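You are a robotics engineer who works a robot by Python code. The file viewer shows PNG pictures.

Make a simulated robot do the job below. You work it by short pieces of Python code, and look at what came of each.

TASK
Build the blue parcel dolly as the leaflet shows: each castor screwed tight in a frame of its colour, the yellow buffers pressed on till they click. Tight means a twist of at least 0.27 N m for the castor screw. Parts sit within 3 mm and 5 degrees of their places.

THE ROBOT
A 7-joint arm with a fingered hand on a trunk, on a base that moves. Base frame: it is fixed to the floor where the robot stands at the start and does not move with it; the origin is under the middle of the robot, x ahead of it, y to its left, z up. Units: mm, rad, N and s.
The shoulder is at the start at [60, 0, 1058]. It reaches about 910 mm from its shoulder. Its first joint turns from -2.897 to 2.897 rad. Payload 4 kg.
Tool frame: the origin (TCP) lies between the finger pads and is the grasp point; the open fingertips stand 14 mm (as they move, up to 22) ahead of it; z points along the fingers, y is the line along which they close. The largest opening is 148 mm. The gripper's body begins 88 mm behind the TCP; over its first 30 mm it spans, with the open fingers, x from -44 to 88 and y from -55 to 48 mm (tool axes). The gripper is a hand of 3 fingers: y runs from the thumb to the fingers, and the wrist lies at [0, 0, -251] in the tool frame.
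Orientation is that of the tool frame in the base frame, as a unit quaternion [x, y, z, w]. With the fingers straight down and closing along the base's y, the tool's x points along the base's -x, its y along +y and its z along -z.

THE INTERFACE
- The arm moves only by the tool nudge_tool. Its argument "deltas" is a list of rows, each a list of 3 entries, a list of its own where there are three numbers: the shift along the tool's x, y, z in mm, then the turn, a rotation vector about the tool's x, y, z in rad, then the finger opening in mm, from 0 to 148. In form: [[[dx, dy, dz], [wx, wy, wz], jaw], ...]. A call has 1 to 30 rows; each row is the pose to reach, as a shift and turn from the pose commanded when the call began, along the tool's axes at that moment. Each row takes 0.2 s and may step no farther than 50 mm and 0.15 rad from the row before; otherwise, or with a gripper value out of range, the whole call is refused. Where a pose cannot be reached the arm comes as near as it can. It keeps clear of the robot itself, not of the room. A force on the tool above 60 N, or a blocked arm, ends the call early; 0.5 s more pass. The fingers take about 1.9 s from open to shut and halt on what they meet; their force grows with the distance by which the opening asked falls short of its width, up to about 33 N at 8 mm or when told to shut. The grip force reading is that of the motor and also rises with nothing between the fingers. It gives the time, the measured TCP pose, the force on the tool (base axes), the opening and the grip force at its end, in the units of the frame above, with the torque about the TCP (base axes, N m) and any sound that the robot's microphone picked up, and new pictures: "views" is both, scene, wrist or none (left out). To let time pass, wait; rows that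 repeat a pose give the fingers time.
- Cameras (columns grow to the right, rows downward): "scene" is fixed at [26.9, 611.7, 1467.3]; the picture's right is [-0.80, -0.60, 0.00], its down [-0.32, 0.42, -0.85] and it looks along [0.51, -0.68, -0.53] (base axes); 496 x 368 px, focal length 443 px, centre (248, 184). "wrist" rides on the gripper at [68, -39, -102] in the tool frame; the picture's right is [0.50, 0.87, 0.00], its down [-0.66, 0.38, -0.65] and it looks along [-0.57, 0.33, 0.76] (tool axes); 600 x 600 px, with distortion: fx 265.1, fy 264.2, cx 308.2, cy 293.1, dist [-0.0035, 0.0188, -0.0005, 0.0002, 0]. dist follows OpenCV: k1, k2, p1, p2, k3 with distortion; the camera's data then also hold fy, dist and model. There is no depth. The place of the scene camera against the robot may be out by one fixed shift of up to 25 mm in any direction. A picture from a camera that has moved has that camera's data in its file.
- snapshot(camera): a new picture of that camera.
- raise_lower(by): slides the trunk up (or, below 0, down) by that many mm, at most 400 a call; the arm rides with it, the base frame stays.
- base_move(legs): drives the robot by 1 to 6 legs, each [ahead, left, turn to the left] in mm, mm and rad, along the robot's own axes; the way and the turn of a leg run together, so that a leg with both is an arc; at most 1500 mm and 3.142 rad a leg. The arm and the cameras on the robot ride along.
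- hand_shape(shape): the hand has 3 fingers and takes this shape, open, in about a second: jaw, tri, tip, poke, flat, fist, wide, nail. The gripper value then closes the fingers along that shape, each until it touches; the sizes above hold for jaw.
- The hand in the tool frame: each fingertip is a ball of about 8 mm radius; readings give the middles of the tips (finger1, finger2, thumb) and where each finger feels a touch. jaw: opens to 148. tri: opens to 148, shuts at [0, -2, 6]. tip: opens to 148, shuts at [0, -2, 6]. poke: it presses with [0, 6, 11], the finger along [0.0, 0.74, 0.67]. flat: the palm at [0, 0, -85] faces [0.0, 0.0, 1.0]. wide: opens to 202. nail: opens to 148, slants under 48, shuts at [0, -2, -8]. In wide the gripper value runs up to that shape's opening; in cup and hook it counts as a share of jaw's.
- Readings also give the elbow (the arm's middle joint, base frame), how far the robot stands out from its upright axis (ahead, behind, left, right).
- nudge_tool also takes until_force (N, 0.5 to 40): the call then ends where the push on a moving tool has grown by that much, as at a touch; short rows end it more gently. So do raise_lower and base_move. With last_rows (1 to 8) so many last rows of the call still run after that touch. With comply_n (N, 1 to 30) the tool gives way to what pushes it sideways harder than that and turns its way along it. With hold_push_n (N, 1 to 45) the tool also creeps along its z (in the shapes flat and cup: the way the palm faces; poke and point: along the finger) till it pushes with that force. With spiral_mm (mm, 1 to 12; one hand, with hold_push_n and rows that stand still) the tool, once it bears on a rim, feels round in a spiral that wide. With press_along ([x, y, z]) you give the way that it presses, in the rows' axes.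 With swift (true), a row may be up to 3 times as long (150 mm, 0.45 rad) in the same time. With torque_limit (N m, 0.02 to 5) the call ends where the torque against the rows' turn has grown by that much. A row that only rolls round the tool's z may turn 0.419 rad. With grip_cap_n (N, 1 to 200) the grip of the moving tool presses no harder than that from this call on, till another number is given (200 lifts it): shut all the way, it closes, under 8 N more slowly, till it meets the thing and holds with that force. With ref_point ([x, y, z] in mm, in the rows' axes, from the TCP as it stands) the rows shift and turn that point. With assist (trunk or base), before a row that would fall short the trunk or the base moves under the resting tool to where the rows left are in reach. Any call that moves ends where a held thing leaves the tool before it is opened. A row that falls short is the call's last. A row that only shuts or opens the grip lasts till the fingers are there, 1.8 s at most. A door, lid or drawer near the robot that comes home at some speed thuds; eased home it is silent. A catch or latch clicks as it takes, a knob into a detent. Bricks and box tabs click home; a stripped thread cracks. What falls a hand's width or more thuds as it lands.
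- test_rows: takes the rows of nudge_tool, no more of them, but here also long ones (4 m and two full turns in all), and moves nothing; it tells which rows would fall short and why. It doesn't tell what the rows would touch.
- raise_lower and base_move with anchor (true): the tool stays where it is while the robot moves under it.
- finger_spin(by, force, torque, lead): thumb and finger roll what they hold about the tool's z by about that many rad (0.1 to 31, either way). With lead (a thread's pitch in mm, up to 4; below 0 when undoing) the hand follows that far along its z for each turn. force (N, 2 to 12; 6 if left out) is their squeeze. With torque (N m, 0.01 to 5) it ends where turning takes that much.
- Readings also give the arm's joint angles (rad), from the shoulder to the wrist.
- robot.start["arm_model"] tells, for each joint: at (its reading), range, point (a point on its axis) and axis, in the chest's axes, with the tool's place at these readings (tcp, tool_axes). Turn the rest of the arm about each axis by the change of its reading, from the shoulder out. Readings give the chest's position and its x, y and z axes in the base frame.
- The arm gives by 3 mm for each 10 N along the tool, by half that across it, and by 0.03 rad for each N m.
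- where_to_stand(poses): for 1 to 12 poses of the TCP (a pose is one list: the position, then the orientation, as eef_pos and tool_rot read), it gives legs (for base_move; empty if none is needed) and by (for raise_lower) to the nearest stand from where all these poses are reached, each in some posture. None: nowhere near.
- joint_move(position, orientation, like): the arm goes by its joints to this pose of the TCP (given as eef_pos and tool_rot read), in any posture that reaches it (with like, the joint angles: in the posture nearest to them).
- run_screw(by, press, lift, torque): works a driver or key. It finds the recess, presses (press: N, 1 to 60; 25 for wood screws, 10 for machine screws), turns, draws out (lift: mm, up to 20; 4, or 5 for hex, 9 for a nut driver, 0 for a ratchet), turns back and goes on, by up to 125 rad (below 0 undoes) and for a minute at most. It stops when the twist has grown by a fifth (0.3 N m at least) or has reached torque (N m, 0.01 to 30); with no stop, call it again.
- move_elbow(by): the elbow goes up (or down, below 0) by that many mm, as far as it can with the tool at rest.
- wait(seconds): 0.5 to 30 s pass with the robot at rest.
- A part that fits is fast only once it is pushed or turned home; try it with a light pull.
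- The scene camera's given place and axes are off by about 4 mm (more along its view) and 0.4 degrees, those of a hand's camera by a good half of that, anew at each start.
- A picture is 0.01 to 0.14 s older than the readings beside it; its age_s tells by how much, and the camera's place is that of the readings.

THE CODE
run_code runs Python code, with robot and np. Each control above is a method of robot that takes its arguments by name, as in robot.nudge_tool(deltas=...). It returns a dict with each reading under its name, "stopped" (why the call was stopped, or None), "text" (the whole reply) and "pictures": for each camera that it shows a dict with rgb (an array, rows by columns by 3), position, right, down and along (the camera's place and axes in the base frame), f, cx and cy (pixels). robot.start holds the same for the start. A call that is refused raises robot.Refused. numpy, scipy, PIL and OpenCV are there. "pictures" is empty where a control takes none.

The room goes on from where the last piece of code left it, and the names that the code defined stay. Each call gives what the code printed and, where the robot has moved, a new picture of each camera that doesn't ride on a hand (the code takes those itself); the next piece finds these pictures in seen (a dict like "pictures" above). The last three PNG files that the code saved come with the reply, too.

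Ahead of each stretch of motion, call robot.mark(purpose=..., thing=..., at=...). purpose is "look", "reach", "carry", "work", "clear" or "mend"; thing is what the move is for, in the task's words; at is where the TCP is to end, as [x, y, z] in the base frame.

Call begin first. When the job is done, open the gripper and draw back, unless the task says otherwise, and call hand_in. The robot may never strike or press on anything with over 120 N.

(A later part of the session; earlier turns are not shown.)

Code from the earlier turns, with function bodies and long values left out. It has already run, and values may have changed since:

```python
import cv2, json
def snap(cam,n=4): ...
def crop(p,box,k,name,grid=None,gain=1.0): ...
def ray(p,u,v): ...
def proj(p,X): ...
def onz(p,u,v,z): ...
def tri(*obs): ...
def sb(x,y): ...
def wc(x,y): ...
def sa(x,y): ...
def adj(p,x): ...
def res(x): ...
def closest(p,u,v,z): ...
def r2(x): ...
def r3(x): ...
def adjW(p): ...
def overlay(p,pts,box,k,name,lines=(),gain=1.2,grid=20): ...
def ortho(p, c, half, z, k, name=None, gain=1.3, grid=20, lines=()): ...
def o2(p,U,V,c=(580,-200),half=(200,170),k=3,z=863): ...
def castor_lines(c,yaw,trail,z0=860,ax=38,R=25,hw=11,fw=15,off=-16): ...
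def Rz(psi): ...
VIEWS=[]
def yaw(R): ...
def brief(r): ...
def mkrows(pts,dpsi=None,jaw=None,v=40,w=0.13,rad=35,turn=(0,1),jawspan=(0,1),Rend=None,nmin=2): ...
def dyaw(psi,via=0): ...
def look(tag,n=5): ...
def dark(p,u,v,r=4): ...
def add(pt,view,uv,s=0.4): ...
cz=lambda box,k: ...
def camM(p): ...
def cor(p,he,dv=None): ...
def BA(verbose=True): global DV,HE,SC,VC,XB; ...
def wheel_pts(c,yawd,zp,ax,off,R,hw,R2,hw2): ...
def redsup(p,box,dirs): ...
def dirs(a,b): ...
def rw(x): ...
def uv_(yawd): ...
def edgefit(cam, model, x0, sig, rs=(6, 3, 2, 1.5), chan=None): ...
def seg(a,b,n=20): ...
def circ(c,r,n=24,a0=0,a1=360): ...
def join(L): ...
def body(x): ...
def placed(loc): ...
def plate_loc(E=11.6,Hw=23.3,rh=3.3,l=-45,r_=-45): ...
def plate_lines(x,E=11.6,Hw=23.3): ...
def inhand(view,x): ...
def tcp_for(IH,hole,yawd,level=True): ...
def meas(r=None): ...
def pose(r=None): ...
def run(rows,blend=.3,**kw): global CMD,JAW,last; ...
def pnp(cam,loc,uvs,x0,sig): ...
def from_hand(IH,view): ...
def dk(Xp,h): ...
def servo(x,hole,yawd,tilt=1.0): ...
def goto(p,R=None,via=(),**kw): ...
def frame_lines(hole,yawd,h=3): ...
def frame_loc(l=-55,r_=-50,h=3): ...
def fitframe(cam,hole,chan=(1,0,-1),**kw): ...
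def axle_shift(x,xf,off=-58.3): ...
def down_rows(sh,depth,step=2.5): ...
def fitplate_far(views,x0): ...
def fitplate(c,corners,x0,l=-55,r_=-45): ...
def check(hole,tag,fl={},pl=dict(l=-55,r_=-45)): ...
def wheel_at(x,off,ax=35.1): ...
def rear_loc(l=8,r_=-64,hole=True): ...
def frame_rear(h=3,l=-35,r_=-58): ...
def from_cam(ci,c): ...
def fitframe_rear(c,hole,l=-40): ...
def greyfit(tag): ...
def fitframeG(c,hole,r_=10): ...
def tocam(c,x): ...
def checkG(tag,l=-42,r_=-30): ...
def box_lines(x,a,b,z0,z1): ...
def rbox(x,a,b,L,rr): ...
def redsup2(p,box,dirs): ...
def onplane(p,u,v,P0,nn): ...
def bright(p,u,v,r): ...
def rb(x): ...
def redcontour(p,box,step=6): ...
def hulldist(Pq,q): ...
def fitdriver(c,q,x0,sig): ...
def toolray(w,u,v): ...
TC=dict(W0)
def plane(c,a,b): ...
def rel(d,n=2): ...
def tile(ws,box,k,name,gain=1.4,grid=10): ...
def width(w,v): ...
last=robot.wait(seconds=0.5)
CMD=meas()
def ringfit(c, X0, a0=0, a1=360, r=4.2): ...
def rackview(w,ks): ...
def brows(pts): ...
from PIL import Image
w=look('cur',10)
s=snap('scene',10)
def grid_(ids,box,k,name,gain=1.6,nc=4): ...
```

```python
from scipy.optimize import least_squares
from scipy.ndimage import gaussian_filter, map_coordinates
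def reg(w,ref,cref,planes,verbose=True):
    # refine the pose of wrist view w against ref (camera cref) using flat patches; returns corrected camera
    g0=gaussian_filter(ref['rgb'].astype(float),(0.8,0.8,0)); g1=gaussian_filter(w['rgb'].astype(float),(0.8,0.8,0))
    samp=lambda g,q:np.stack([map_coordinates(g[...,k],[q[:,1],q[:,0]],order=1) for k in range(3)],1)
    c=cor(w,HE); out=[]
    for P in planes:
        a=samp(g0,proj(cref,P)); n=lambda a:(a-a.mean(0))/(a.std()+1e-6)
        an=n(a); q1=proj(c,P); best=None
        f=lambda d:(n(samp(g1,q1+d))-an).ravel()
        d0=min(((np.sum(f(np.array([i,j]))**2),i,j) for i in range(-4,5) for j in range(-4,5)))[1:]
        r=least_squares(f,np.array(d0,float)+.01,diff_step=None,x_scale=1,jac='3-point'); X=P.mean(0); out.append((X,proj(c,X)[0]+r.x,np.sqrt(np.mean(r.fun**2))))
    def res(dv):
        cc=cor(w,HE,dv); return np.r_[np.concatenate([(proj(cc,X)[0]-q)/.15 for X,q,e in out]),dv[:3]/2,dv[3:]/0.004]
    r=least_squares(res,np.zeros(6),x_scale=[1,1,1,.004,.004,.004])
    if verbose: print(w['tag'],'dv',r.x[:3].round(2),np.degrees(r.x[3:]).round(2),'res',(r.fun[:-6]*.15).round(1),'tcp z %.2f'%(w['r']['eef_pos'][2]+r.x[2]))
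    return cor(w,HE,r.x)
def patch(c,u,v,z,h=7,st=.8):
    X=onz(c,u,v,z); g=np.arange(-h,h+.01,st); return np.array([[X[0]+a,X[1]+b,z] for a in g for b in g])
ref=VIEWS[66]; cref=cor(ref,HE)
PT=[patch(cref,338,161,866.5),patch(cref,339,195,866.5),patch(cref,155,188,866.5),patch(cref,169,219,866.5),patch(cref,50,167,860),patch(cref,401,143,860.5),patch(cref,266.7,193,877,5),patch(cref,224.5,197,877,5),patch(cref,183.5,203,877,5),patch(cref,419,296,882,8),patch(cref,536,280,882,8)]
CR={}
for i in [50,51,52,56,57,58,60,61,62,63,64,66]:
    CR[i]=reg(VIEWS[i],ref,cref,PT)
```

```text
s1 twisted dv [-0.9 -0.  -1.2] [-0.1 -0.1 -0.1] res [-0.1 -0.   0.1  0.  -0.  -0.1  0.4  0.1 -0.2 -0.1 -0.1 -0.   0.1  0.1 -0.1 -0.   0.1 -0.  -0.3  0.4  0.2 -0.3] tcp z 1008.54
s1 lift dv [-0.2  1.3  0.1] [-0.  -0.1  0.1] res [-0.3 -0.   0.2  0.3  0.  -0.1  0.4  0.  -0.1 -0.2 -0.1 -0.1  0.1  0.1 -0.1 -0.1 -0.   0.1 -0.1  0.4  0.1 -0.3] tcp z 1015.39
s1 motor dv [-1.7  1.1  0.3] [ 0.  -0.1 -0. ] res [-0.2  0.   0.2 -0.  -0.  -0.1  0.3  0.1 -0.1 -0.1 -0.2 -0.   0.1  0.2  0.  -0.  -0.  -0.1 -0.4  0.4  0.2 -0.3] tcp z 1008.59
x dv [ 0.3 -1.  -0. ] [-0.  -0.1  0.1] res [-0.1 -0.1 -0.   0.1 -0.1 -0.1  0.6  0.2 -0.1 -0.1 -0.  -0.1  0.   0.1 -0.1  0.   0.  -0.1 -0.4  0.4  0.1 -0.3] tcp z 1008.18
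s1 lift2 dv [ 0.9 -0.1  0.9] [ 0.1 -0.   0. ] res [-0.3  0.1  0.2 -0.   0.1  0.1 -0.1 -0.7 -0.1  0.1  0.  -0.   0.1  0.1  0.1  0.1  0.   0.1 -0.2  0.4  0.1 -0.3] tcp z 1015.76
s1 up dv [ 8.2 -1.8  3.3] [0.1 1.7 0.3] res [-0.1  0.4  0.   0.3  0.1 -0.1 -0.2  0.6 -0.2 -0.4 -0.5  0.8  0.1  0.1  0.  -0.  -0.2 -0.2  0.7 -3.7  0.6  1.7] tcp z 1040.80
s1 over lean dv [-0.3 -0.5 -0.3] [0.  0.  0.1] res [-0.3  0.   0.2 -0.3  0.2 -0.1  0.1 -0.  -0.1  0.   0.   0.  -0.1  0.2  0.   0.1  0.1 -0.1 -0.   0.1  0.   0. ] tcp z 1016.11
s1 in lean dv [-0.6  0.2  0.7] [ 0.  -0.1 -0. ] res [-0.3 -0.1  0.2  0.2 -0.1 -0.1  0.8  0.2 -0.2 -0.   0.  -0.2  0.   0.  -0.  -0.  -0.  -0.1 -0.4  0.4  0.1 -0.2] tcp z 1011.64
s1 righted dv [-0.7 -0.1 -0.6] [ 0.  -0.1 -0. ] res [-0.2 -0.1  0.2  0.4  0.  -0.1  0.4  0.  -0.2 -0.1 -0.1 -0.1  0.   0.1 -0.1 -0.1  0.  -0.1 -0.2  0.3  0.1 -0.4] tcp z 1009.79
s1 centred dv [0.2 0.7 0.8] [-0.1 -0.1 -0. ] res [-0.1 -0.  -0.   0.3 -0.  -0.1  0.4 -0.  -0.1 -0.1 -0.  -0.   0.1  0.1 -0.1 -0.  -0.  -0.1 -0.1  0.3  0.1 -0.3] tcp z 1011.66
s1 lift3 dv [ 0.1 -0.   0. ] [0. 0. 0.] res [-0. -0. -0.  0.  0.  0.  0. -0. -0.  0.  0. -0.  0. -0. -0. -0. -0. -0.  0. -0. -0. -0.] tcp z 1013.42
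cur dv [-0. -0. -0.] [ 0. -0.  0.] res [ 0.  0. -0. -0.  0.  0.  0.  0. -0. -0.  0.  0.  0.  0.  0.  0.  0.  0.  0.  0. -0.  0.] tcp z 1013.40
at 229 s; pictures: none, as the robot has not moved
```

```python
PT2=PT[:6]+PT[7:9]
CR[58]=reg(VIEWS[58],ref,cref,PT2)
X4=onz(cref,311.7,186.3,877.4); print(X4)
rows=[]
for z in (866.5,877.4):
    ims=[]
    for i in [50,51,56,57,58,62,63,66]:
        c=CR[i]; im=ortho(c,X4[:2],11,z,8,None,1.5,5,lines=[circ(np.r_[X4[:2],z],3.5 if z<870 else 5,36,0,360)[0]]); cv2.putText(im,str(i),(5,170),0,.5,(255,255,255),1); ims.append(im)
    rows.append(np.hstack(ims))
Image.fromarray(np.vstack(rows)).save('a.png')
ortho(CR[58],(415,-170),(40,75),866.5,9,'b.png',1.4,10)
```

```text
s1 up dv [ 0.6 -0.7  0.4] [-0.   0.   0.1] res [-0.1  0.   0.  -0.1  0.1 -0.1  0.3  0.3 -0.1 -0.2  0.   0.  -0.1  0.1 -0.1  0. ] tcp z 1037.86
[ 408.1 -126.9  877.4]
at 229 s; pictures: a.png, b.png
```

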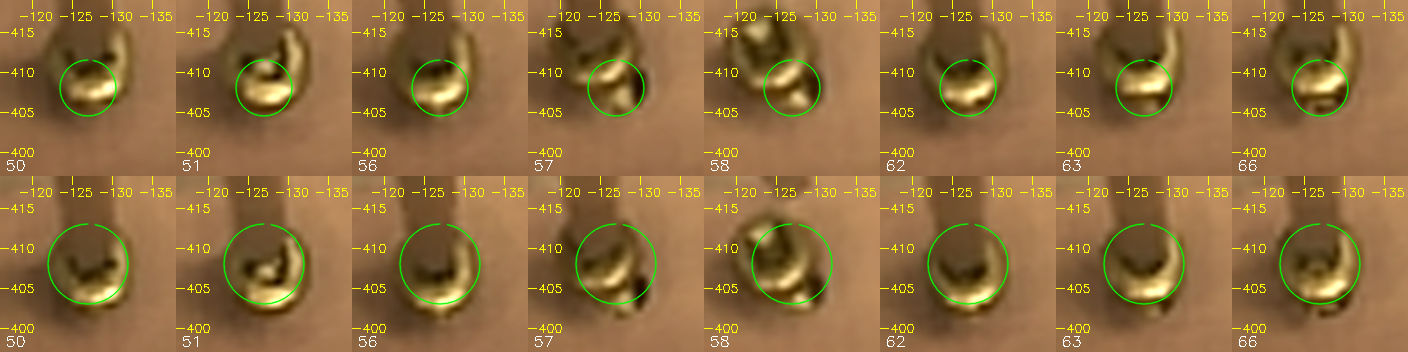

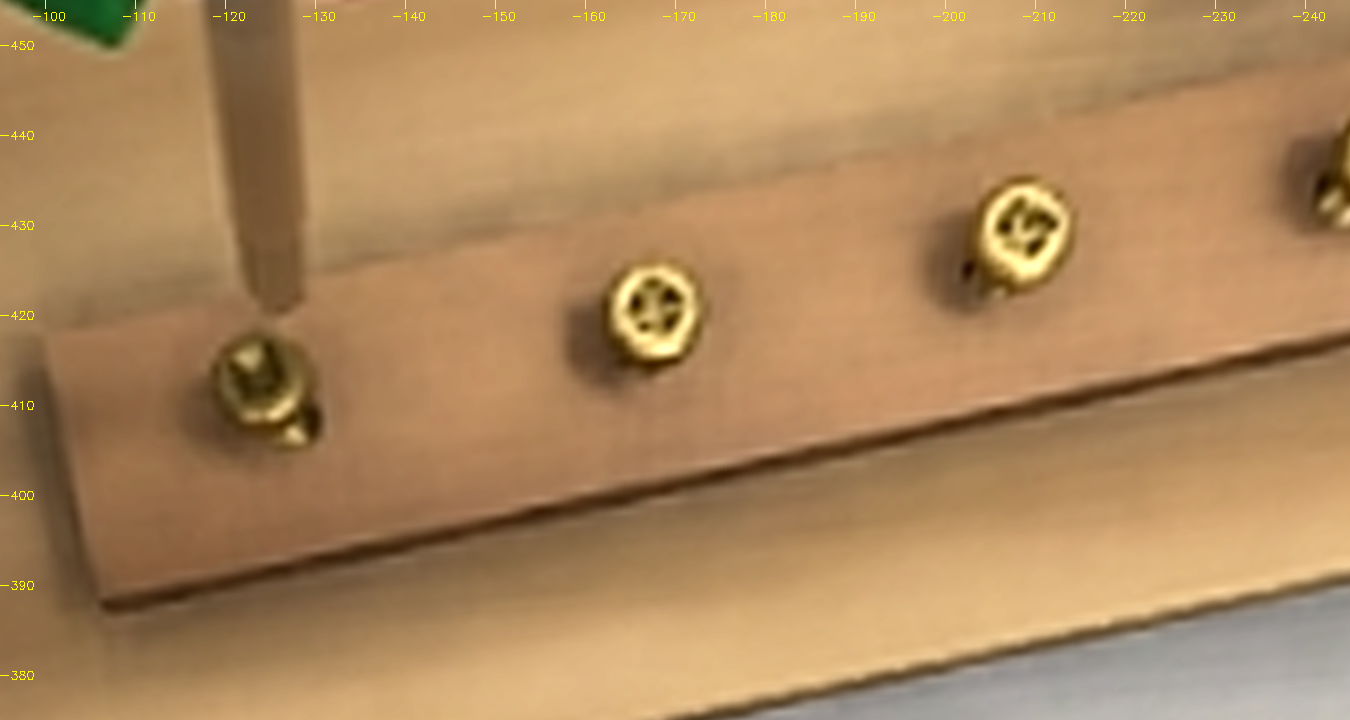

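```python
s=snap('scene',24)
s0=VC['S0']
tile([s0,s],(298,176,334,220),19,'a.png',1.5,5)
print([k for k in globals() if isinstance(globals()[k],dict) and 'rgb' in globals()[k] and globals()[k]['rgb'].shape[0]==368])
print(proj(s0,[[406.8,-127.4,877.4],[406.8,-127.4,880.4],[406.8,-127.4,866.5]]))
```

```text
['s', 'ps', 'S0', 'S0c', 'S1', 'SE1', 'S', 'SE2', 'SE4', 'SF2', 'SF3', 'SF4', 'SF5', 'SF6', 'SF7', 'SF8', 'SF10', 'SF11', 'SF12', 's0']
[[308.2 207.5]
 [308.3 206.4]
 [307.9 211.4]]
at 229 s; pictures: a.png
```

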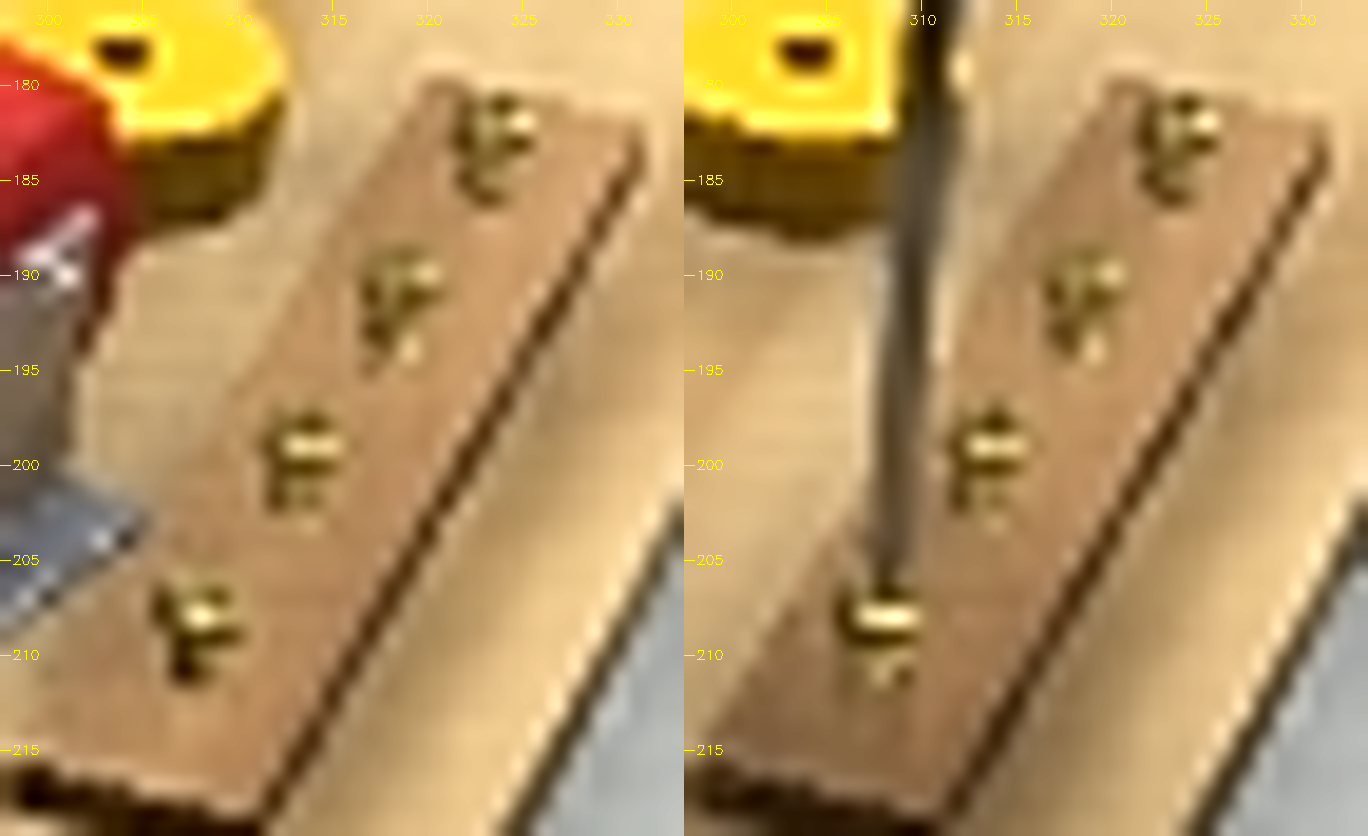

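```python
print(CMD[0],meas()[0])
robot.mark(purpose='reach',thing='castor screw (seat the bit in its head)',at=[406,-133,1008.5])
pts=[(-.3,-.3,-1.3),(-.6,-.6,-2.6)]+[(-.6,-.6,-2.6-1.2*i) for i in range(1,9)]
z=pts[-1][2]
pts+=[(-.6,-.6,z-.5),(-.6,-.6,z+.8),(-.6,-.6,z+2)]
run(brows(pts),until_force=11,last_rows=3)
w=look('s1 blip',8); CR[len(VIEWS)-1]=c=reg(w,ref,cref,PT)
grid_([50,63,66,len(VIEWS)-1],(295,170,325,202),12,'a.png')
```

```text
[ 406.3 -131.8 1015.9] [ 406.5 -132.6 1013.4]
dev [ 0.7 -0.   3.9] [0. 0. 0.]
pos [ 406.4 -132.4 1009.5] yaw 154.1 tilt [0.2 0.1] F [-0.2, -0.7, -2.7] T [-0.03, 0.0, -0.04] open 40.1 gf 32.9 stop None
   q [0.855, 0.257, 0.3, 2.07, -0.099, 0.826, -1.618] tips [[25.8, 13.7, 5.1], [-25.2, 13.1, 4.9], [0.0, -21.3, 4.5]]
   > touch: [[21.5, 13.8, 5.2], [-19.6, 12.8, 5.1], [-0.9, -16.0, 4.2]]
   > joints allow a turn about the tool's z of: [4.887, -2.269]
   > a touch in row 8; it went on from row 11
s1 blip dv [ 0.2 -0.9  0.1] [-0.1  0.1  0. ] res [-0.1 -0.  -0.2  0.2 -0.1 -0.1  0.5  0.1 -0.1 -0.1  0.  -0.   0.1  0.1 -0.1 -0.  -0.  -0.1 -0.   0.2  0.1 -0.3] tcp z 1009.55
at 232 s; pictures: scene, a.png
```

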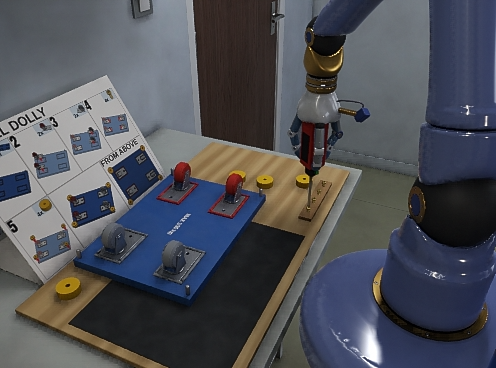

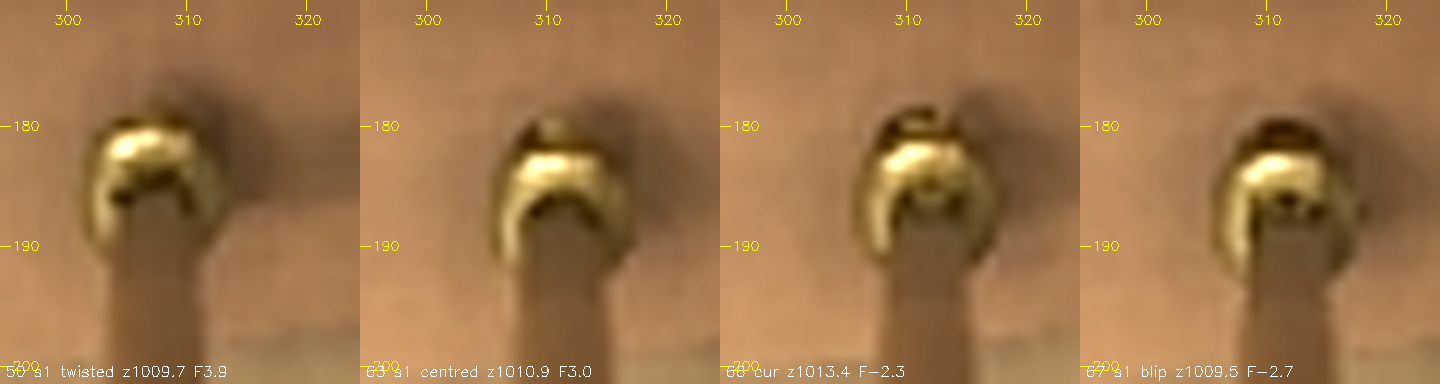

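```python
def cmpo(ids,name,ctr=(408.4,-127.2)):
    rows=[]
    for z in (866.5,877.4):
        ims=[]
        for i in ids:
            c=CR[i]; im=ortho(c,ctr,10,z,14,None,1.5,5,lines=[circ(np.r_[ctr,z],3.3 if z<870 else 5,36,0,360)[0]]); cv2.putText(im,str(i),(5,270),0,.5,(255,255,255),1); ims.append(im)
        rows.append(np.hstack(ims))
    Image.fromarray(np.vstack(rows)).save(name)
cmpo([50,51,58,66,67],'a.png')
for i in [50,51,56,62,63,66,67]:
    print(i,ringfit(CR[i],np.r_[408.4,-127.2,877.4],90,270))
print(CMD[0])
```

```text
50 [ 407.4 -127.6  877.4]
51 [ 407.4 -127.3  877.4]
56 [ 406.9 -126.6  877.4]
62 [ 407.  -126.5  877.4]
63 [ 408.2 -127.2  877.4]
66 [ 408.  -126.8  877.4]
67 [ 408.3 -127.2  877.4]
[ 405.9 -132.4 1006.8]
at 232 s; pictures: a.png
```

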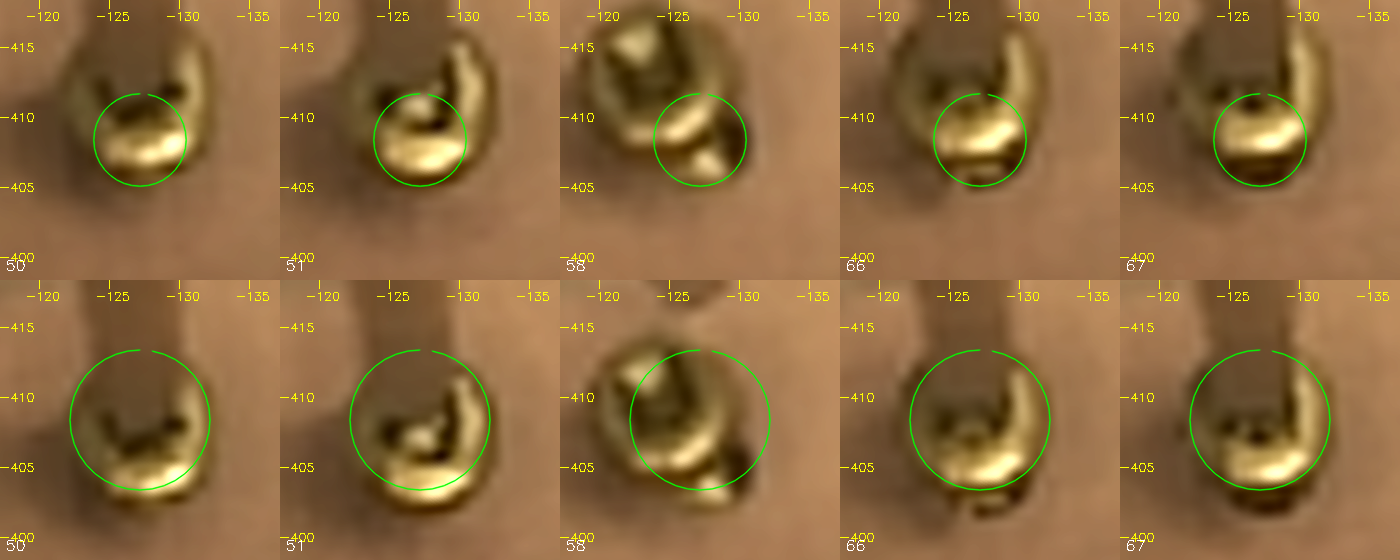

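```python
robot.mark(purpose='carry',thing='castor screw',at=[406,-133,1028])
run(brows([(-.2,0,z) for z in (2.5,4.5,6.5,8.5,11,14,18,22)]))
w=look('s1 lift4',8); CR[len(VIEWS)-1]=c=reg(w,ref,cref,PT2)
s=snap('scene',10)
crop(w,(280,160,340,210),14,'a.png',10,1.5)
crop(s,(290,175,334,220),16,'s.png',10,1.5)
```

```text
dev [-0.3 -0.4  5.1] [0. 0. 0.]
pos [ 405.4 -132.8 1033.9] yaw 154.1 tilt [0.2 0.1] F [-0.2, 0.1, -3.4] T [-0.02, 0.02, 0.01] open 40.1 gf 33.0 stop None
   q [0.864, 0.215, 0.304, 2.042, -0.079, 0.894, -1.641] tips [[25.8, 13.7, 5.1], [-25.2, 13.1, 4.9], [0.0, -21.3, 4.5]]
   > touch: [[21.4, 14.6, 4.4], [-19.2, 13.8, 4.7], [-1.0, -14.4, 3.9]]
   > joints allow a turn about the tool's z of: [4.887, -1.396]
s1 lift4 dv [ 0.8 -0.1 -0. ] [-0.1 -0.1  0.1] res [-0.2  0.   0.2 -0.1  0.2 -0.   0.4  0.3 -0.1 -0.1 -0.   0.  -0.1 -0.1 -0.2  0. ] tcp z 1033.90
at 234 s; pictures: scene, a.png, s.png
```

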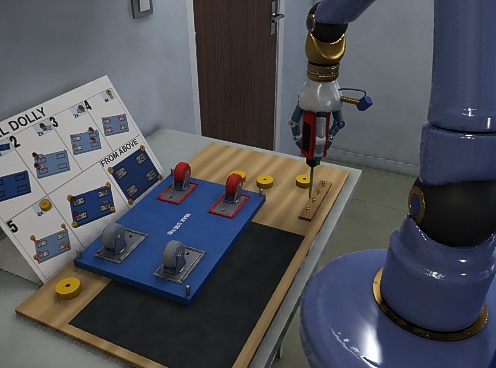

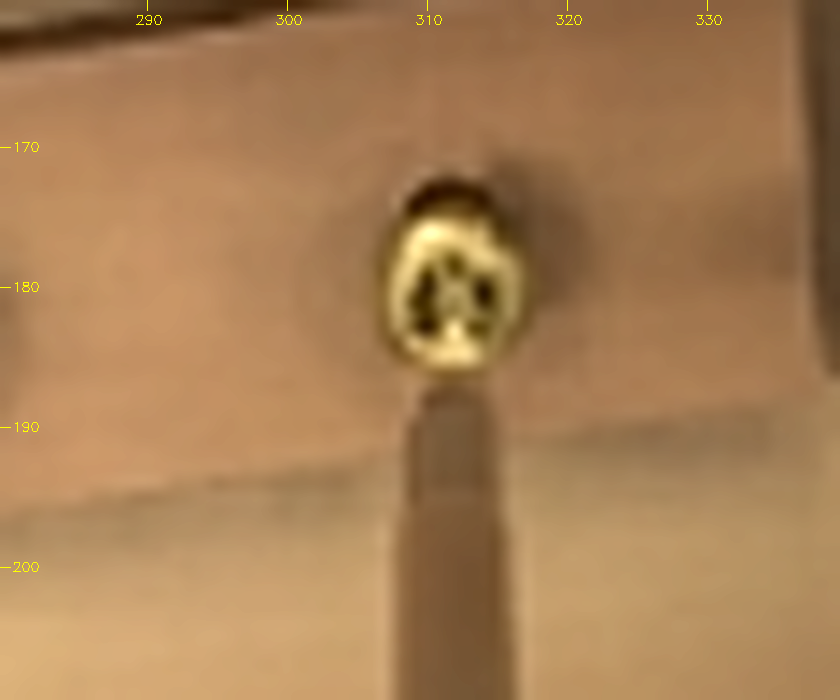

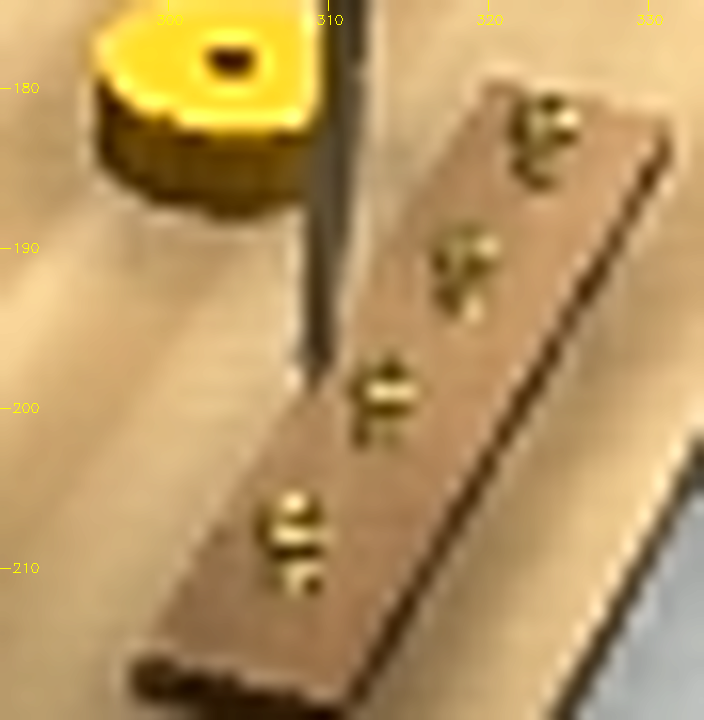

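```python
def tool_pt(w,u,v,z):
    o,d=ray(TC,u,v); return o+d*(z-o[2])/d[2]
TIP=tool_pt(w,311.7,186.8,134.5); print('tip',TIP)
R=Rz(120); HOLE=np.array([479.6,527.1,917.5])
p=HOLE+[0,0,14]-R@TIP; print(p)
robot.mark(purpose='carry',thing='electric driver back to its block',at=p.tolist())
rows=goto(p,R,via=[(410,-60,1085),(425,300,1100),(p[0],p[1]-10,1095)],v=45,rad=80,turn=(0.1,0.85))
print(len(rows)); t=robot.test_rows(deltas=rows); print(t['text'])
```

```text
tip [  1.5   5.3 134.5]
[ 475.7  523.2 1066. ]
21
every row is in reach
fingertips at the last pose, as now bent (base frame): [[474.0, 553.0, 1063.0], [498.0, 508.0, 1063.0], [456.0, 513.0, 1064.0]]
at 234 s; pictures: scene
```

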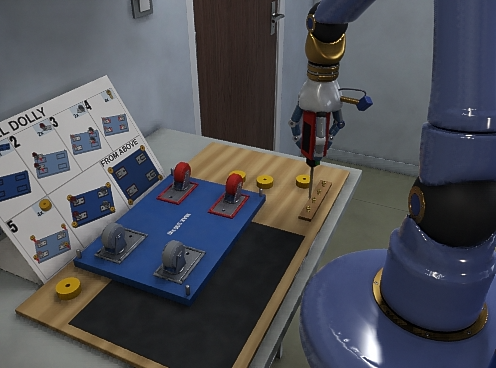

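```python
run(rows)
w=look('driver over block',6); c=cor(w,HE)
pm,Rm=meas(); tipb=pm+Rm@TIP
overlay(c,[tipb],(270,140,350,210),11,'a.png',lines=[circ(HOLE,5.5,36,0,360)[0],circ(np.r_[tipb[:2],917.5],3,36,0,360)[0]],gain=1.3,grid=10)
Image.fromarray(w['rgb']).save('w.png')
```

```text
dev [-0.1 -0.8  3.1] [-0.   0.4 -0.1]
pos [ 475.6  522.4 1069.1] yaw 119.9 tilt [-0.4 -0. ] F [-0.3, -0.3, -4.2] T [-0.01, 0.0, 0.01] open 40.1 gf 33.0 stop None
   q [-0.56, 0.862, 0.648, 0.983, -0.476, 1.431, 0.569] tips [[25.8, 13.7, 5.1], [-25.2, 13.1, 4.9], [0.6, -20.0, 3.5]]
   > touch: [[20.7, 14.3, 4.9], [-21.1, 12.8, 5.1], [-0.2, -15.1, 2.9]]
   > joints allow a turn about the tool's z of: [2.618, -3.84]
at 238 s; pictures: scene, a.png, w.png
```

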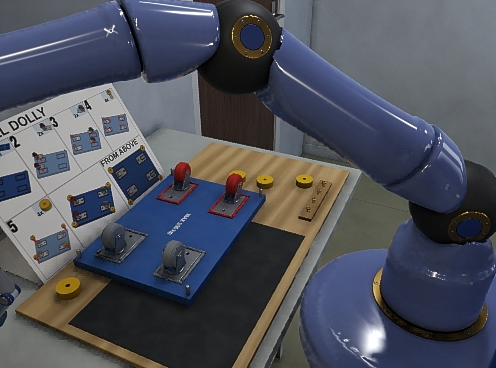

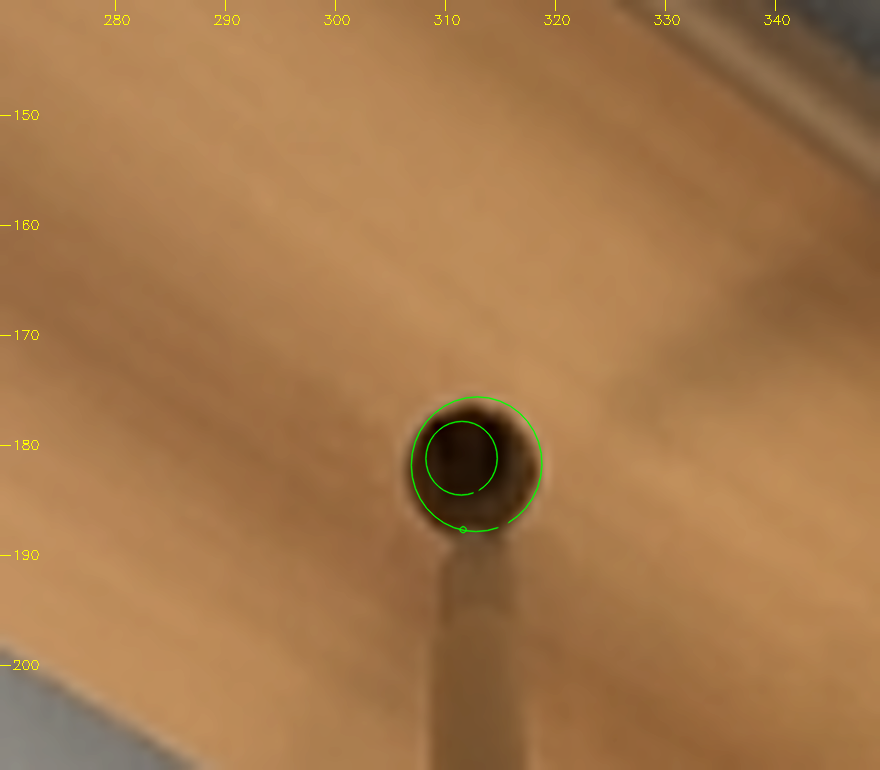

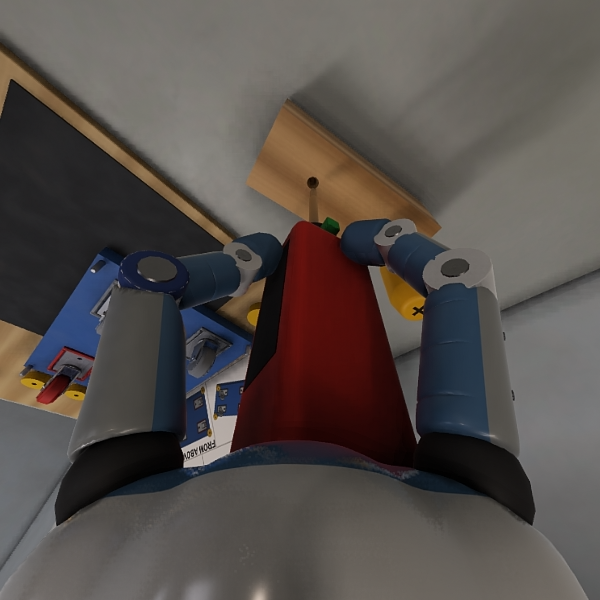

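```python
robot.mark(purpose='carry',thing='electric driver into its block',at=[476,523,987])
ty=CMD[1][:,1]
pts=[tuple(ty*min(1,i/8)*0.9+[0,0,-z]) for i,z in enumerate([5,10,15,20,25,30,35,40,45,50,55,60,65,70,74,77,79.5,81.5,83.5,85.5,87])]
run(brows(pts),until_force=4.5)
w=look('driver in block',4)
Image.fromarray(w['rgb']).save('w.png')
```

```text
pos [475.4 522.7 986.2] yaw 119.9 tilt [-0.5 -0.1] F [-0.4, -0.5, -0.8] T [-0.02, 0.04, 0.01] open 40.0 gf 32.5 stop stopped in row 21: the force on the tool changed by as much as was asked; the commanded pose now lies on the row's line, as far along as the tool got
   q [-0.538, 0.937, 0.637, 1.117, -0.525, 1.246, 0.611] tips [[25.8, 13.7, 5.1], [-25.2, 13.1, 4.9], [0.6, -20.0, 3.5]]
   > touch: [[21.4, 13.8, 4.9], [-20.7, 12.3, 5.0], [0.4, -15.1, 3.4]]
   > joints allow a turn about the tool's z of: [2.967, -3.84]
   > stopped in row 21: the force on the tool changed by as much as was asked; the commanded pose now lies on the row's line, as far along as the tool got
at 243 s; pictures: scene, w.png
```

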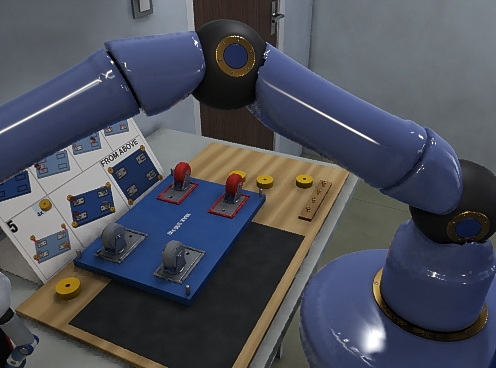

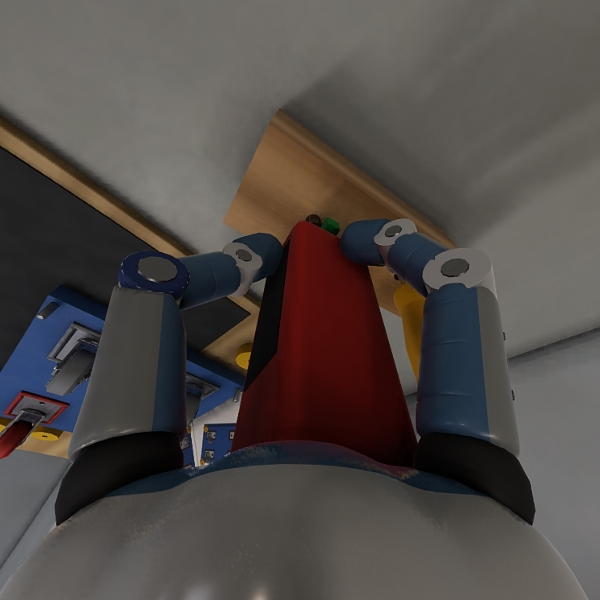

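```python
HOME2=meas()
robot.mark(purpose='clear',thing='electric driver',at=[476,523,1105])
R=CMD[1]
rows=[[[0,0,0],[0,0,0],62]]
for z,j in [(3,75),(12,85),(32,88),(62,88),(92,88),(110,88),(118,88)]:
    rows.append([[float(a) for a in R.T@np.array([0,0,z])],[0,0,0],j])
run(rows)
w=look('driver released',4)
Image.fromarray(w['rgb']).resize((900,900),Image.LANCZOS).save('w.png')
```

```text
dev [-2.9  0.3  1. ] [ 0.  -0.2  0.2]
pos [ 472.5  523.  1105.2] yaw 120.1 tilt [-0.3 -0.1] F [0.1, 0.1, -0.5] T [-0.02, 0.0, -0.01] open 86.9 gf 0.0 stop None
   q [-0.579, 0.841, 0.649, 0.899, -0.464, 1.524, 0.55] tips [[45.7, 25.6, 4.7], [-43.7, 26.2, 6.4], [0.0, -52.6, 5.0]]
   > joints allow a turn about the tool's z of: [2.618, -3.665]
at 246 s; pictures: scene, w.png
```

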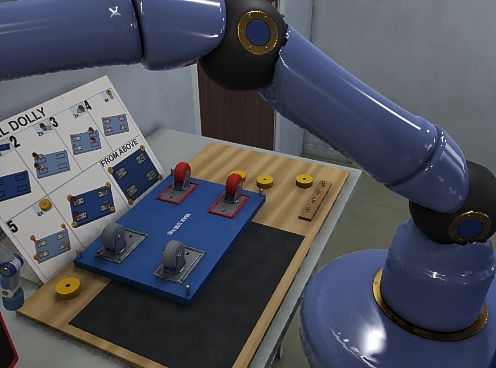

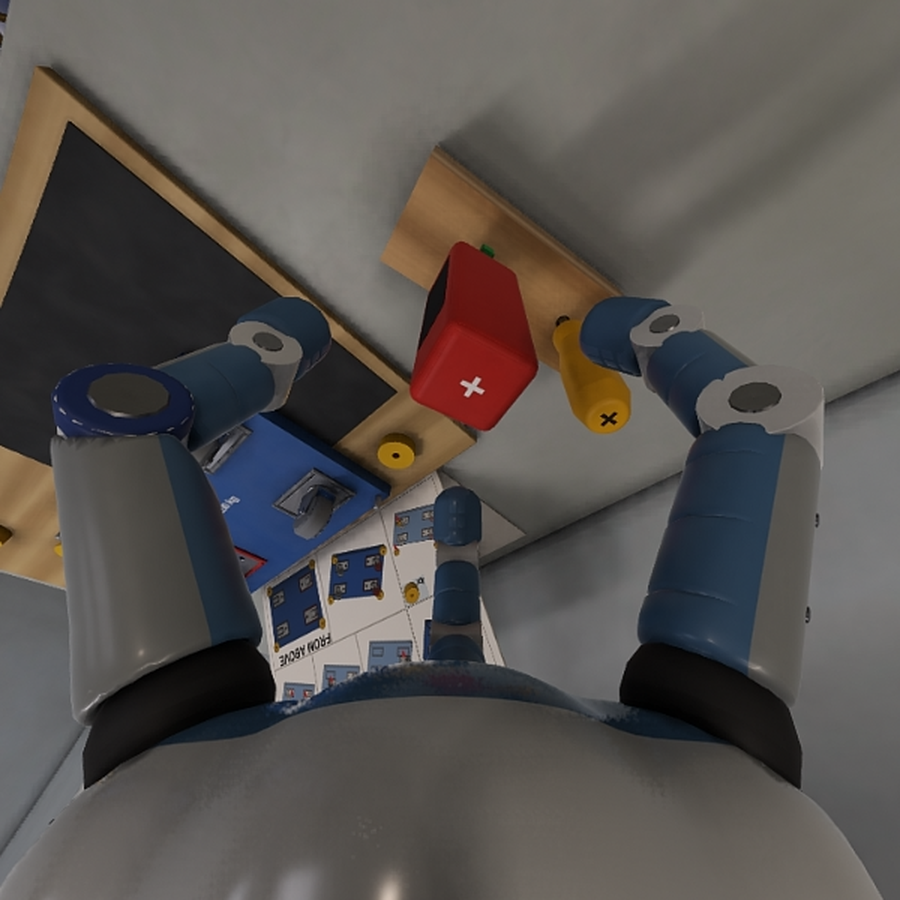

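```python
WDRV=w
robot.mark(purpose='reach',thing='castor screw',at=[407.5,-127.3,905])
last=robot.hand_shape(shape='tip'); JAW=148; brief(last)
R=Rz(133.3)
p=np.array([407.5,-127.3,905.])
rows=goto(p,R,via=[(440,330,1095),(410,-60,985),(p[0],p[1],945)],v=46,rad=70,turn=(0.1,0.8),jaw=26,jawspan=(0.05,0.7))
print(len(rows)); t=robot.test_rows(deltas=rows); print(t['text'])
if t['text'].startswith('every'):
    run(rows)
    w=look('over scr4 tip',6)
    Image.fromarray(w['rgb']).resize((1000,1000),Image.LANCZOS).save('w.png')
```

```text
pos [ 472.5  523.  1105.1] yaw 119.9 tilt [-0.2  0.1] F [0.0, -0.2, -0.1] T [0.02, -0.01, 0.01] open 147.1 gf 0.1 stop None
   q [-0.579, 0.843, 0.649, 0.899, -0.464, 1.524, 0.55] tips [[70.7, 40.3, 6.4], [-69.7, 40.8, 5.4], [-0.5, -83.1, 5.9]]
21
every row is in reach
fingertips at the last pose, as now bent (base frame): [[392.0, -47.0, 898.0], [489.0, -149.0, 899.0], [351.0, -184.0, 898.0]]
dev [ 3.5 -1.  -1.1] [ 0.3 -0.1  0. ]
pos [ 411.  -128.3  903.9] yaw 133.3 tilt [0.1 0.3] F [-0.1, 0.6, 0.2] T [0.03, 0.02, -0.01] open 25.9 gf 0.0 stop None
   q [0.871, 0.51, 0.349, 2.142, -0.321, 0.538, -1.044] tips [[17.9, 9.7, 6.0], [-18.7, 10.4, 6.2], [-0.5, -21.3, 5.9]]
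   > joints allow a turn about the tool's z of: [5.236, -2.618]
at 252 s; pictures: scene, w.png
```

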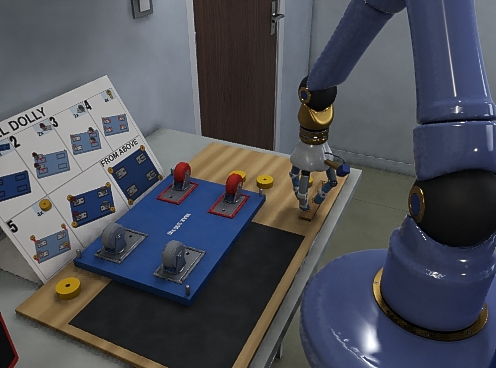

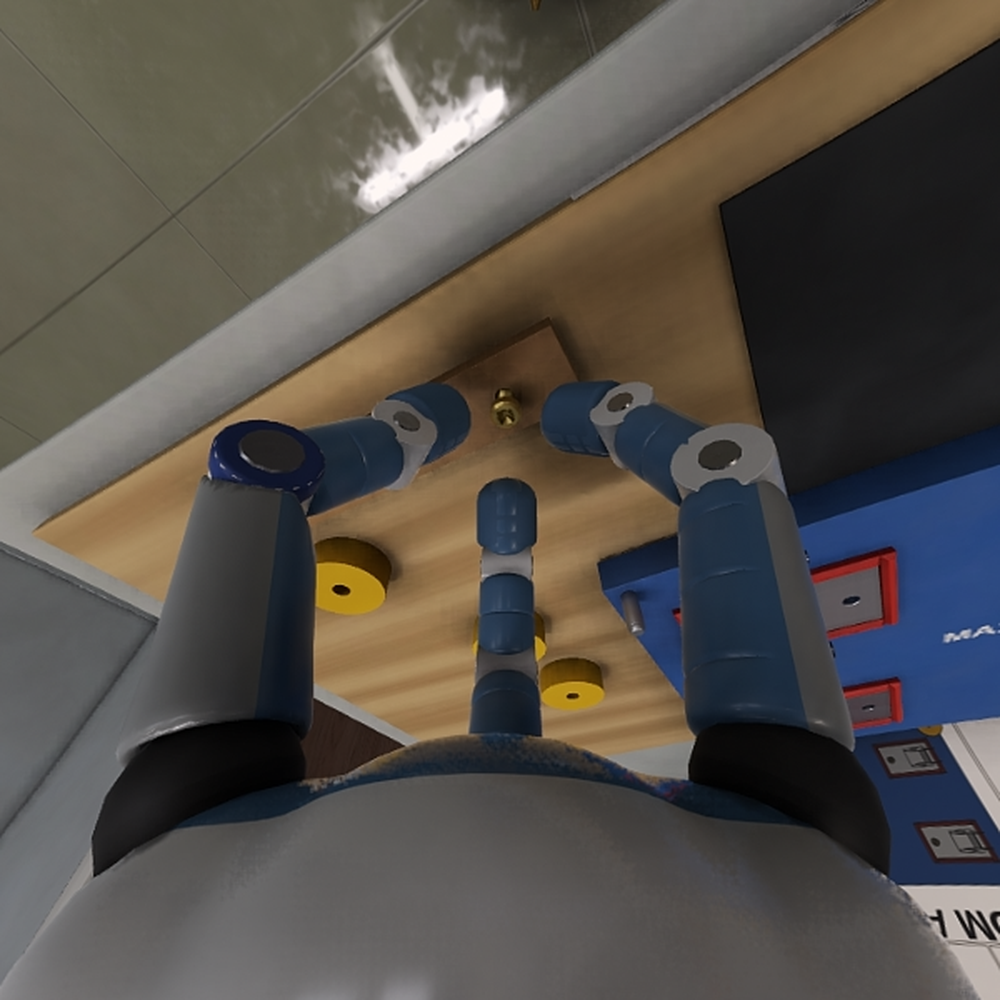

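```python
c=cor(w,HE); pm,Rm=meas()
def sph(c,X,r):
    d=X-c['position']; d/=np.linalg.norm(d); a=np.cross(d,[1,0,0]); a/=np.linalg.norm(a); b=np.cross(d,a); t=np.linspace(0,2*np.pi,40)[:,None]; return X+r*(a*np.cos(t)+b*np.sin(t))
tipsN=[np.array([21*np.cos(a),21*np.sin(a),6]) for a in np.radians([30,150,270])]
L=[sph(c,pm+Rm@t,8) for t in tipsN]+[circ(np.r_[407.5,-127.3,877.4],5,36,0,360)[0],circ(np.r_[407.5,-127.3,866.5],3.3,36,0,360)[0]]
crop(w,(255,180,365,320),7,'b.png',10,1.8)
overlay(c,[],(255,180,365,320),7,'a.png',lines=L,gain=1.8,grid=10)
```

```text
at 252 s; pictures: b.png, a.png
```

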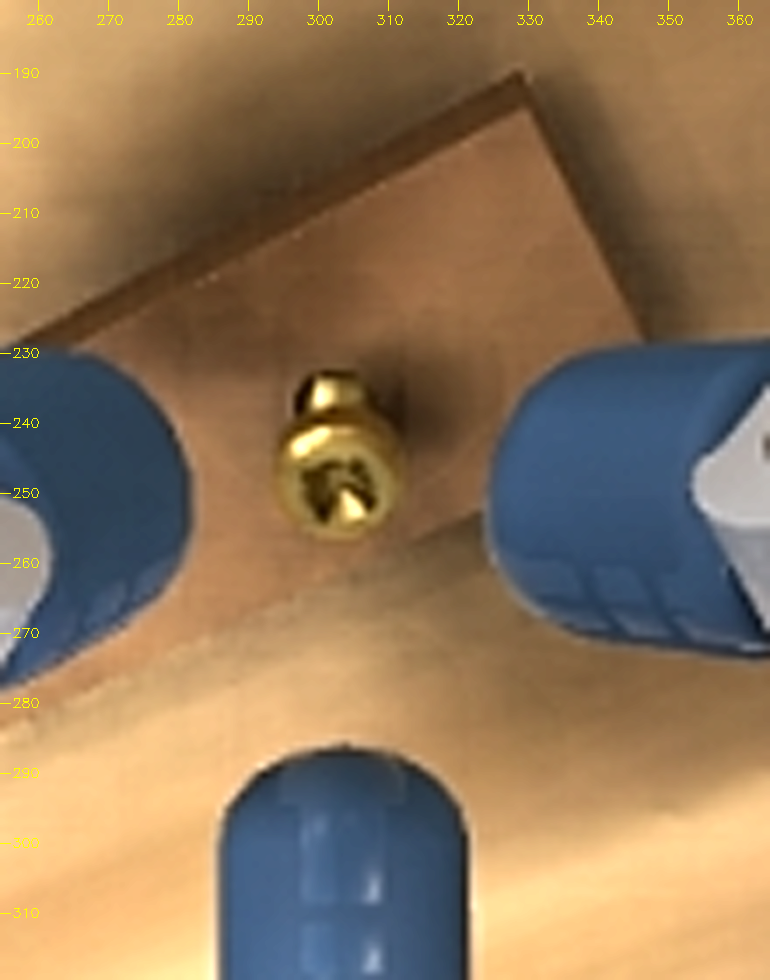

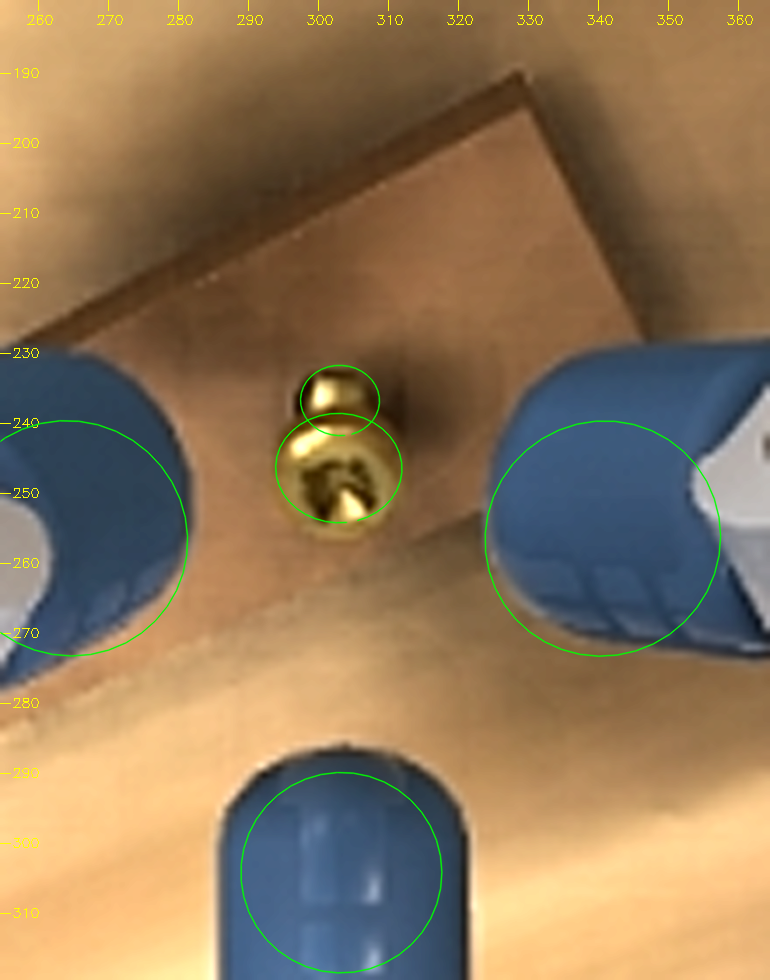

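```python
H4=onz(c,302.7,237,866.5); print('hole',H4,'head',onz(c,303,249.3,877.4), pm+Rm@[0,0,22])
d=H4[:2]-pm[:2]; print(d)
robot.mark(purpose='reach',thing='castor screw',at=[H4[0],H4[1],882])
zs=[4,9,14,17,19,20.5,22,23,24,25,26,27,28]
pts=[(d[0]*min(1,(i+1)/2),d[1]*min(1,(i+1)/2),-z) for i,z in enumerate(zs)]
pts.append((d[0],d[1],-28+1.2))
rows=brows(pts)
for i,r in enumerate(rows): r[2]=22.5 if i==0 else 19
run(rows,until_force=2,last_rows=1)
w=look('at scr4',6); c=cor(w,HE); pm,Rm=meas()
L=[circ(np.r_[H4[:2],877.4],5,36,0,360)[0],circ(H4,3.3,36,0,360)[0],circ(pm+Rm@[0,0,6],5,36,0,360)[0]]
crop(w,(255,200,365,320),7,'b.png',10,1.8)
overlay(c,[],(255,200,365,320),7,'a.png',lines=L,gain=1.8,grid=10)
```

```text
hole [ 407.6 -127.5  866.5] head [ 409.2 -127.8  877.4] [ 411.1 -128.2  881.9]
[-3.4  0.8]
pos [ 406.9 -126.5  886.1] yaw 133.3 tilt [0.3 0.1] F [0.8, 0.2, 0.5] T [0.0, -0.03, -0.03] open 18.1 gf 0.1 stop None
   q [0.85, 0.548, 0.319, 2.155, -0.349, 0.485, -1.023] tips [[15.1, 8.9, 5.3], [-14.7, 8.4, 5.4], [0.0, -17.0, 5.9]]
   > joints allow a turn about the tool's z of: [5.411, -2.618]
   > a touch in row 7; it went on from row 14
at 254 s; pictures: scene, b.png, a.png
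```

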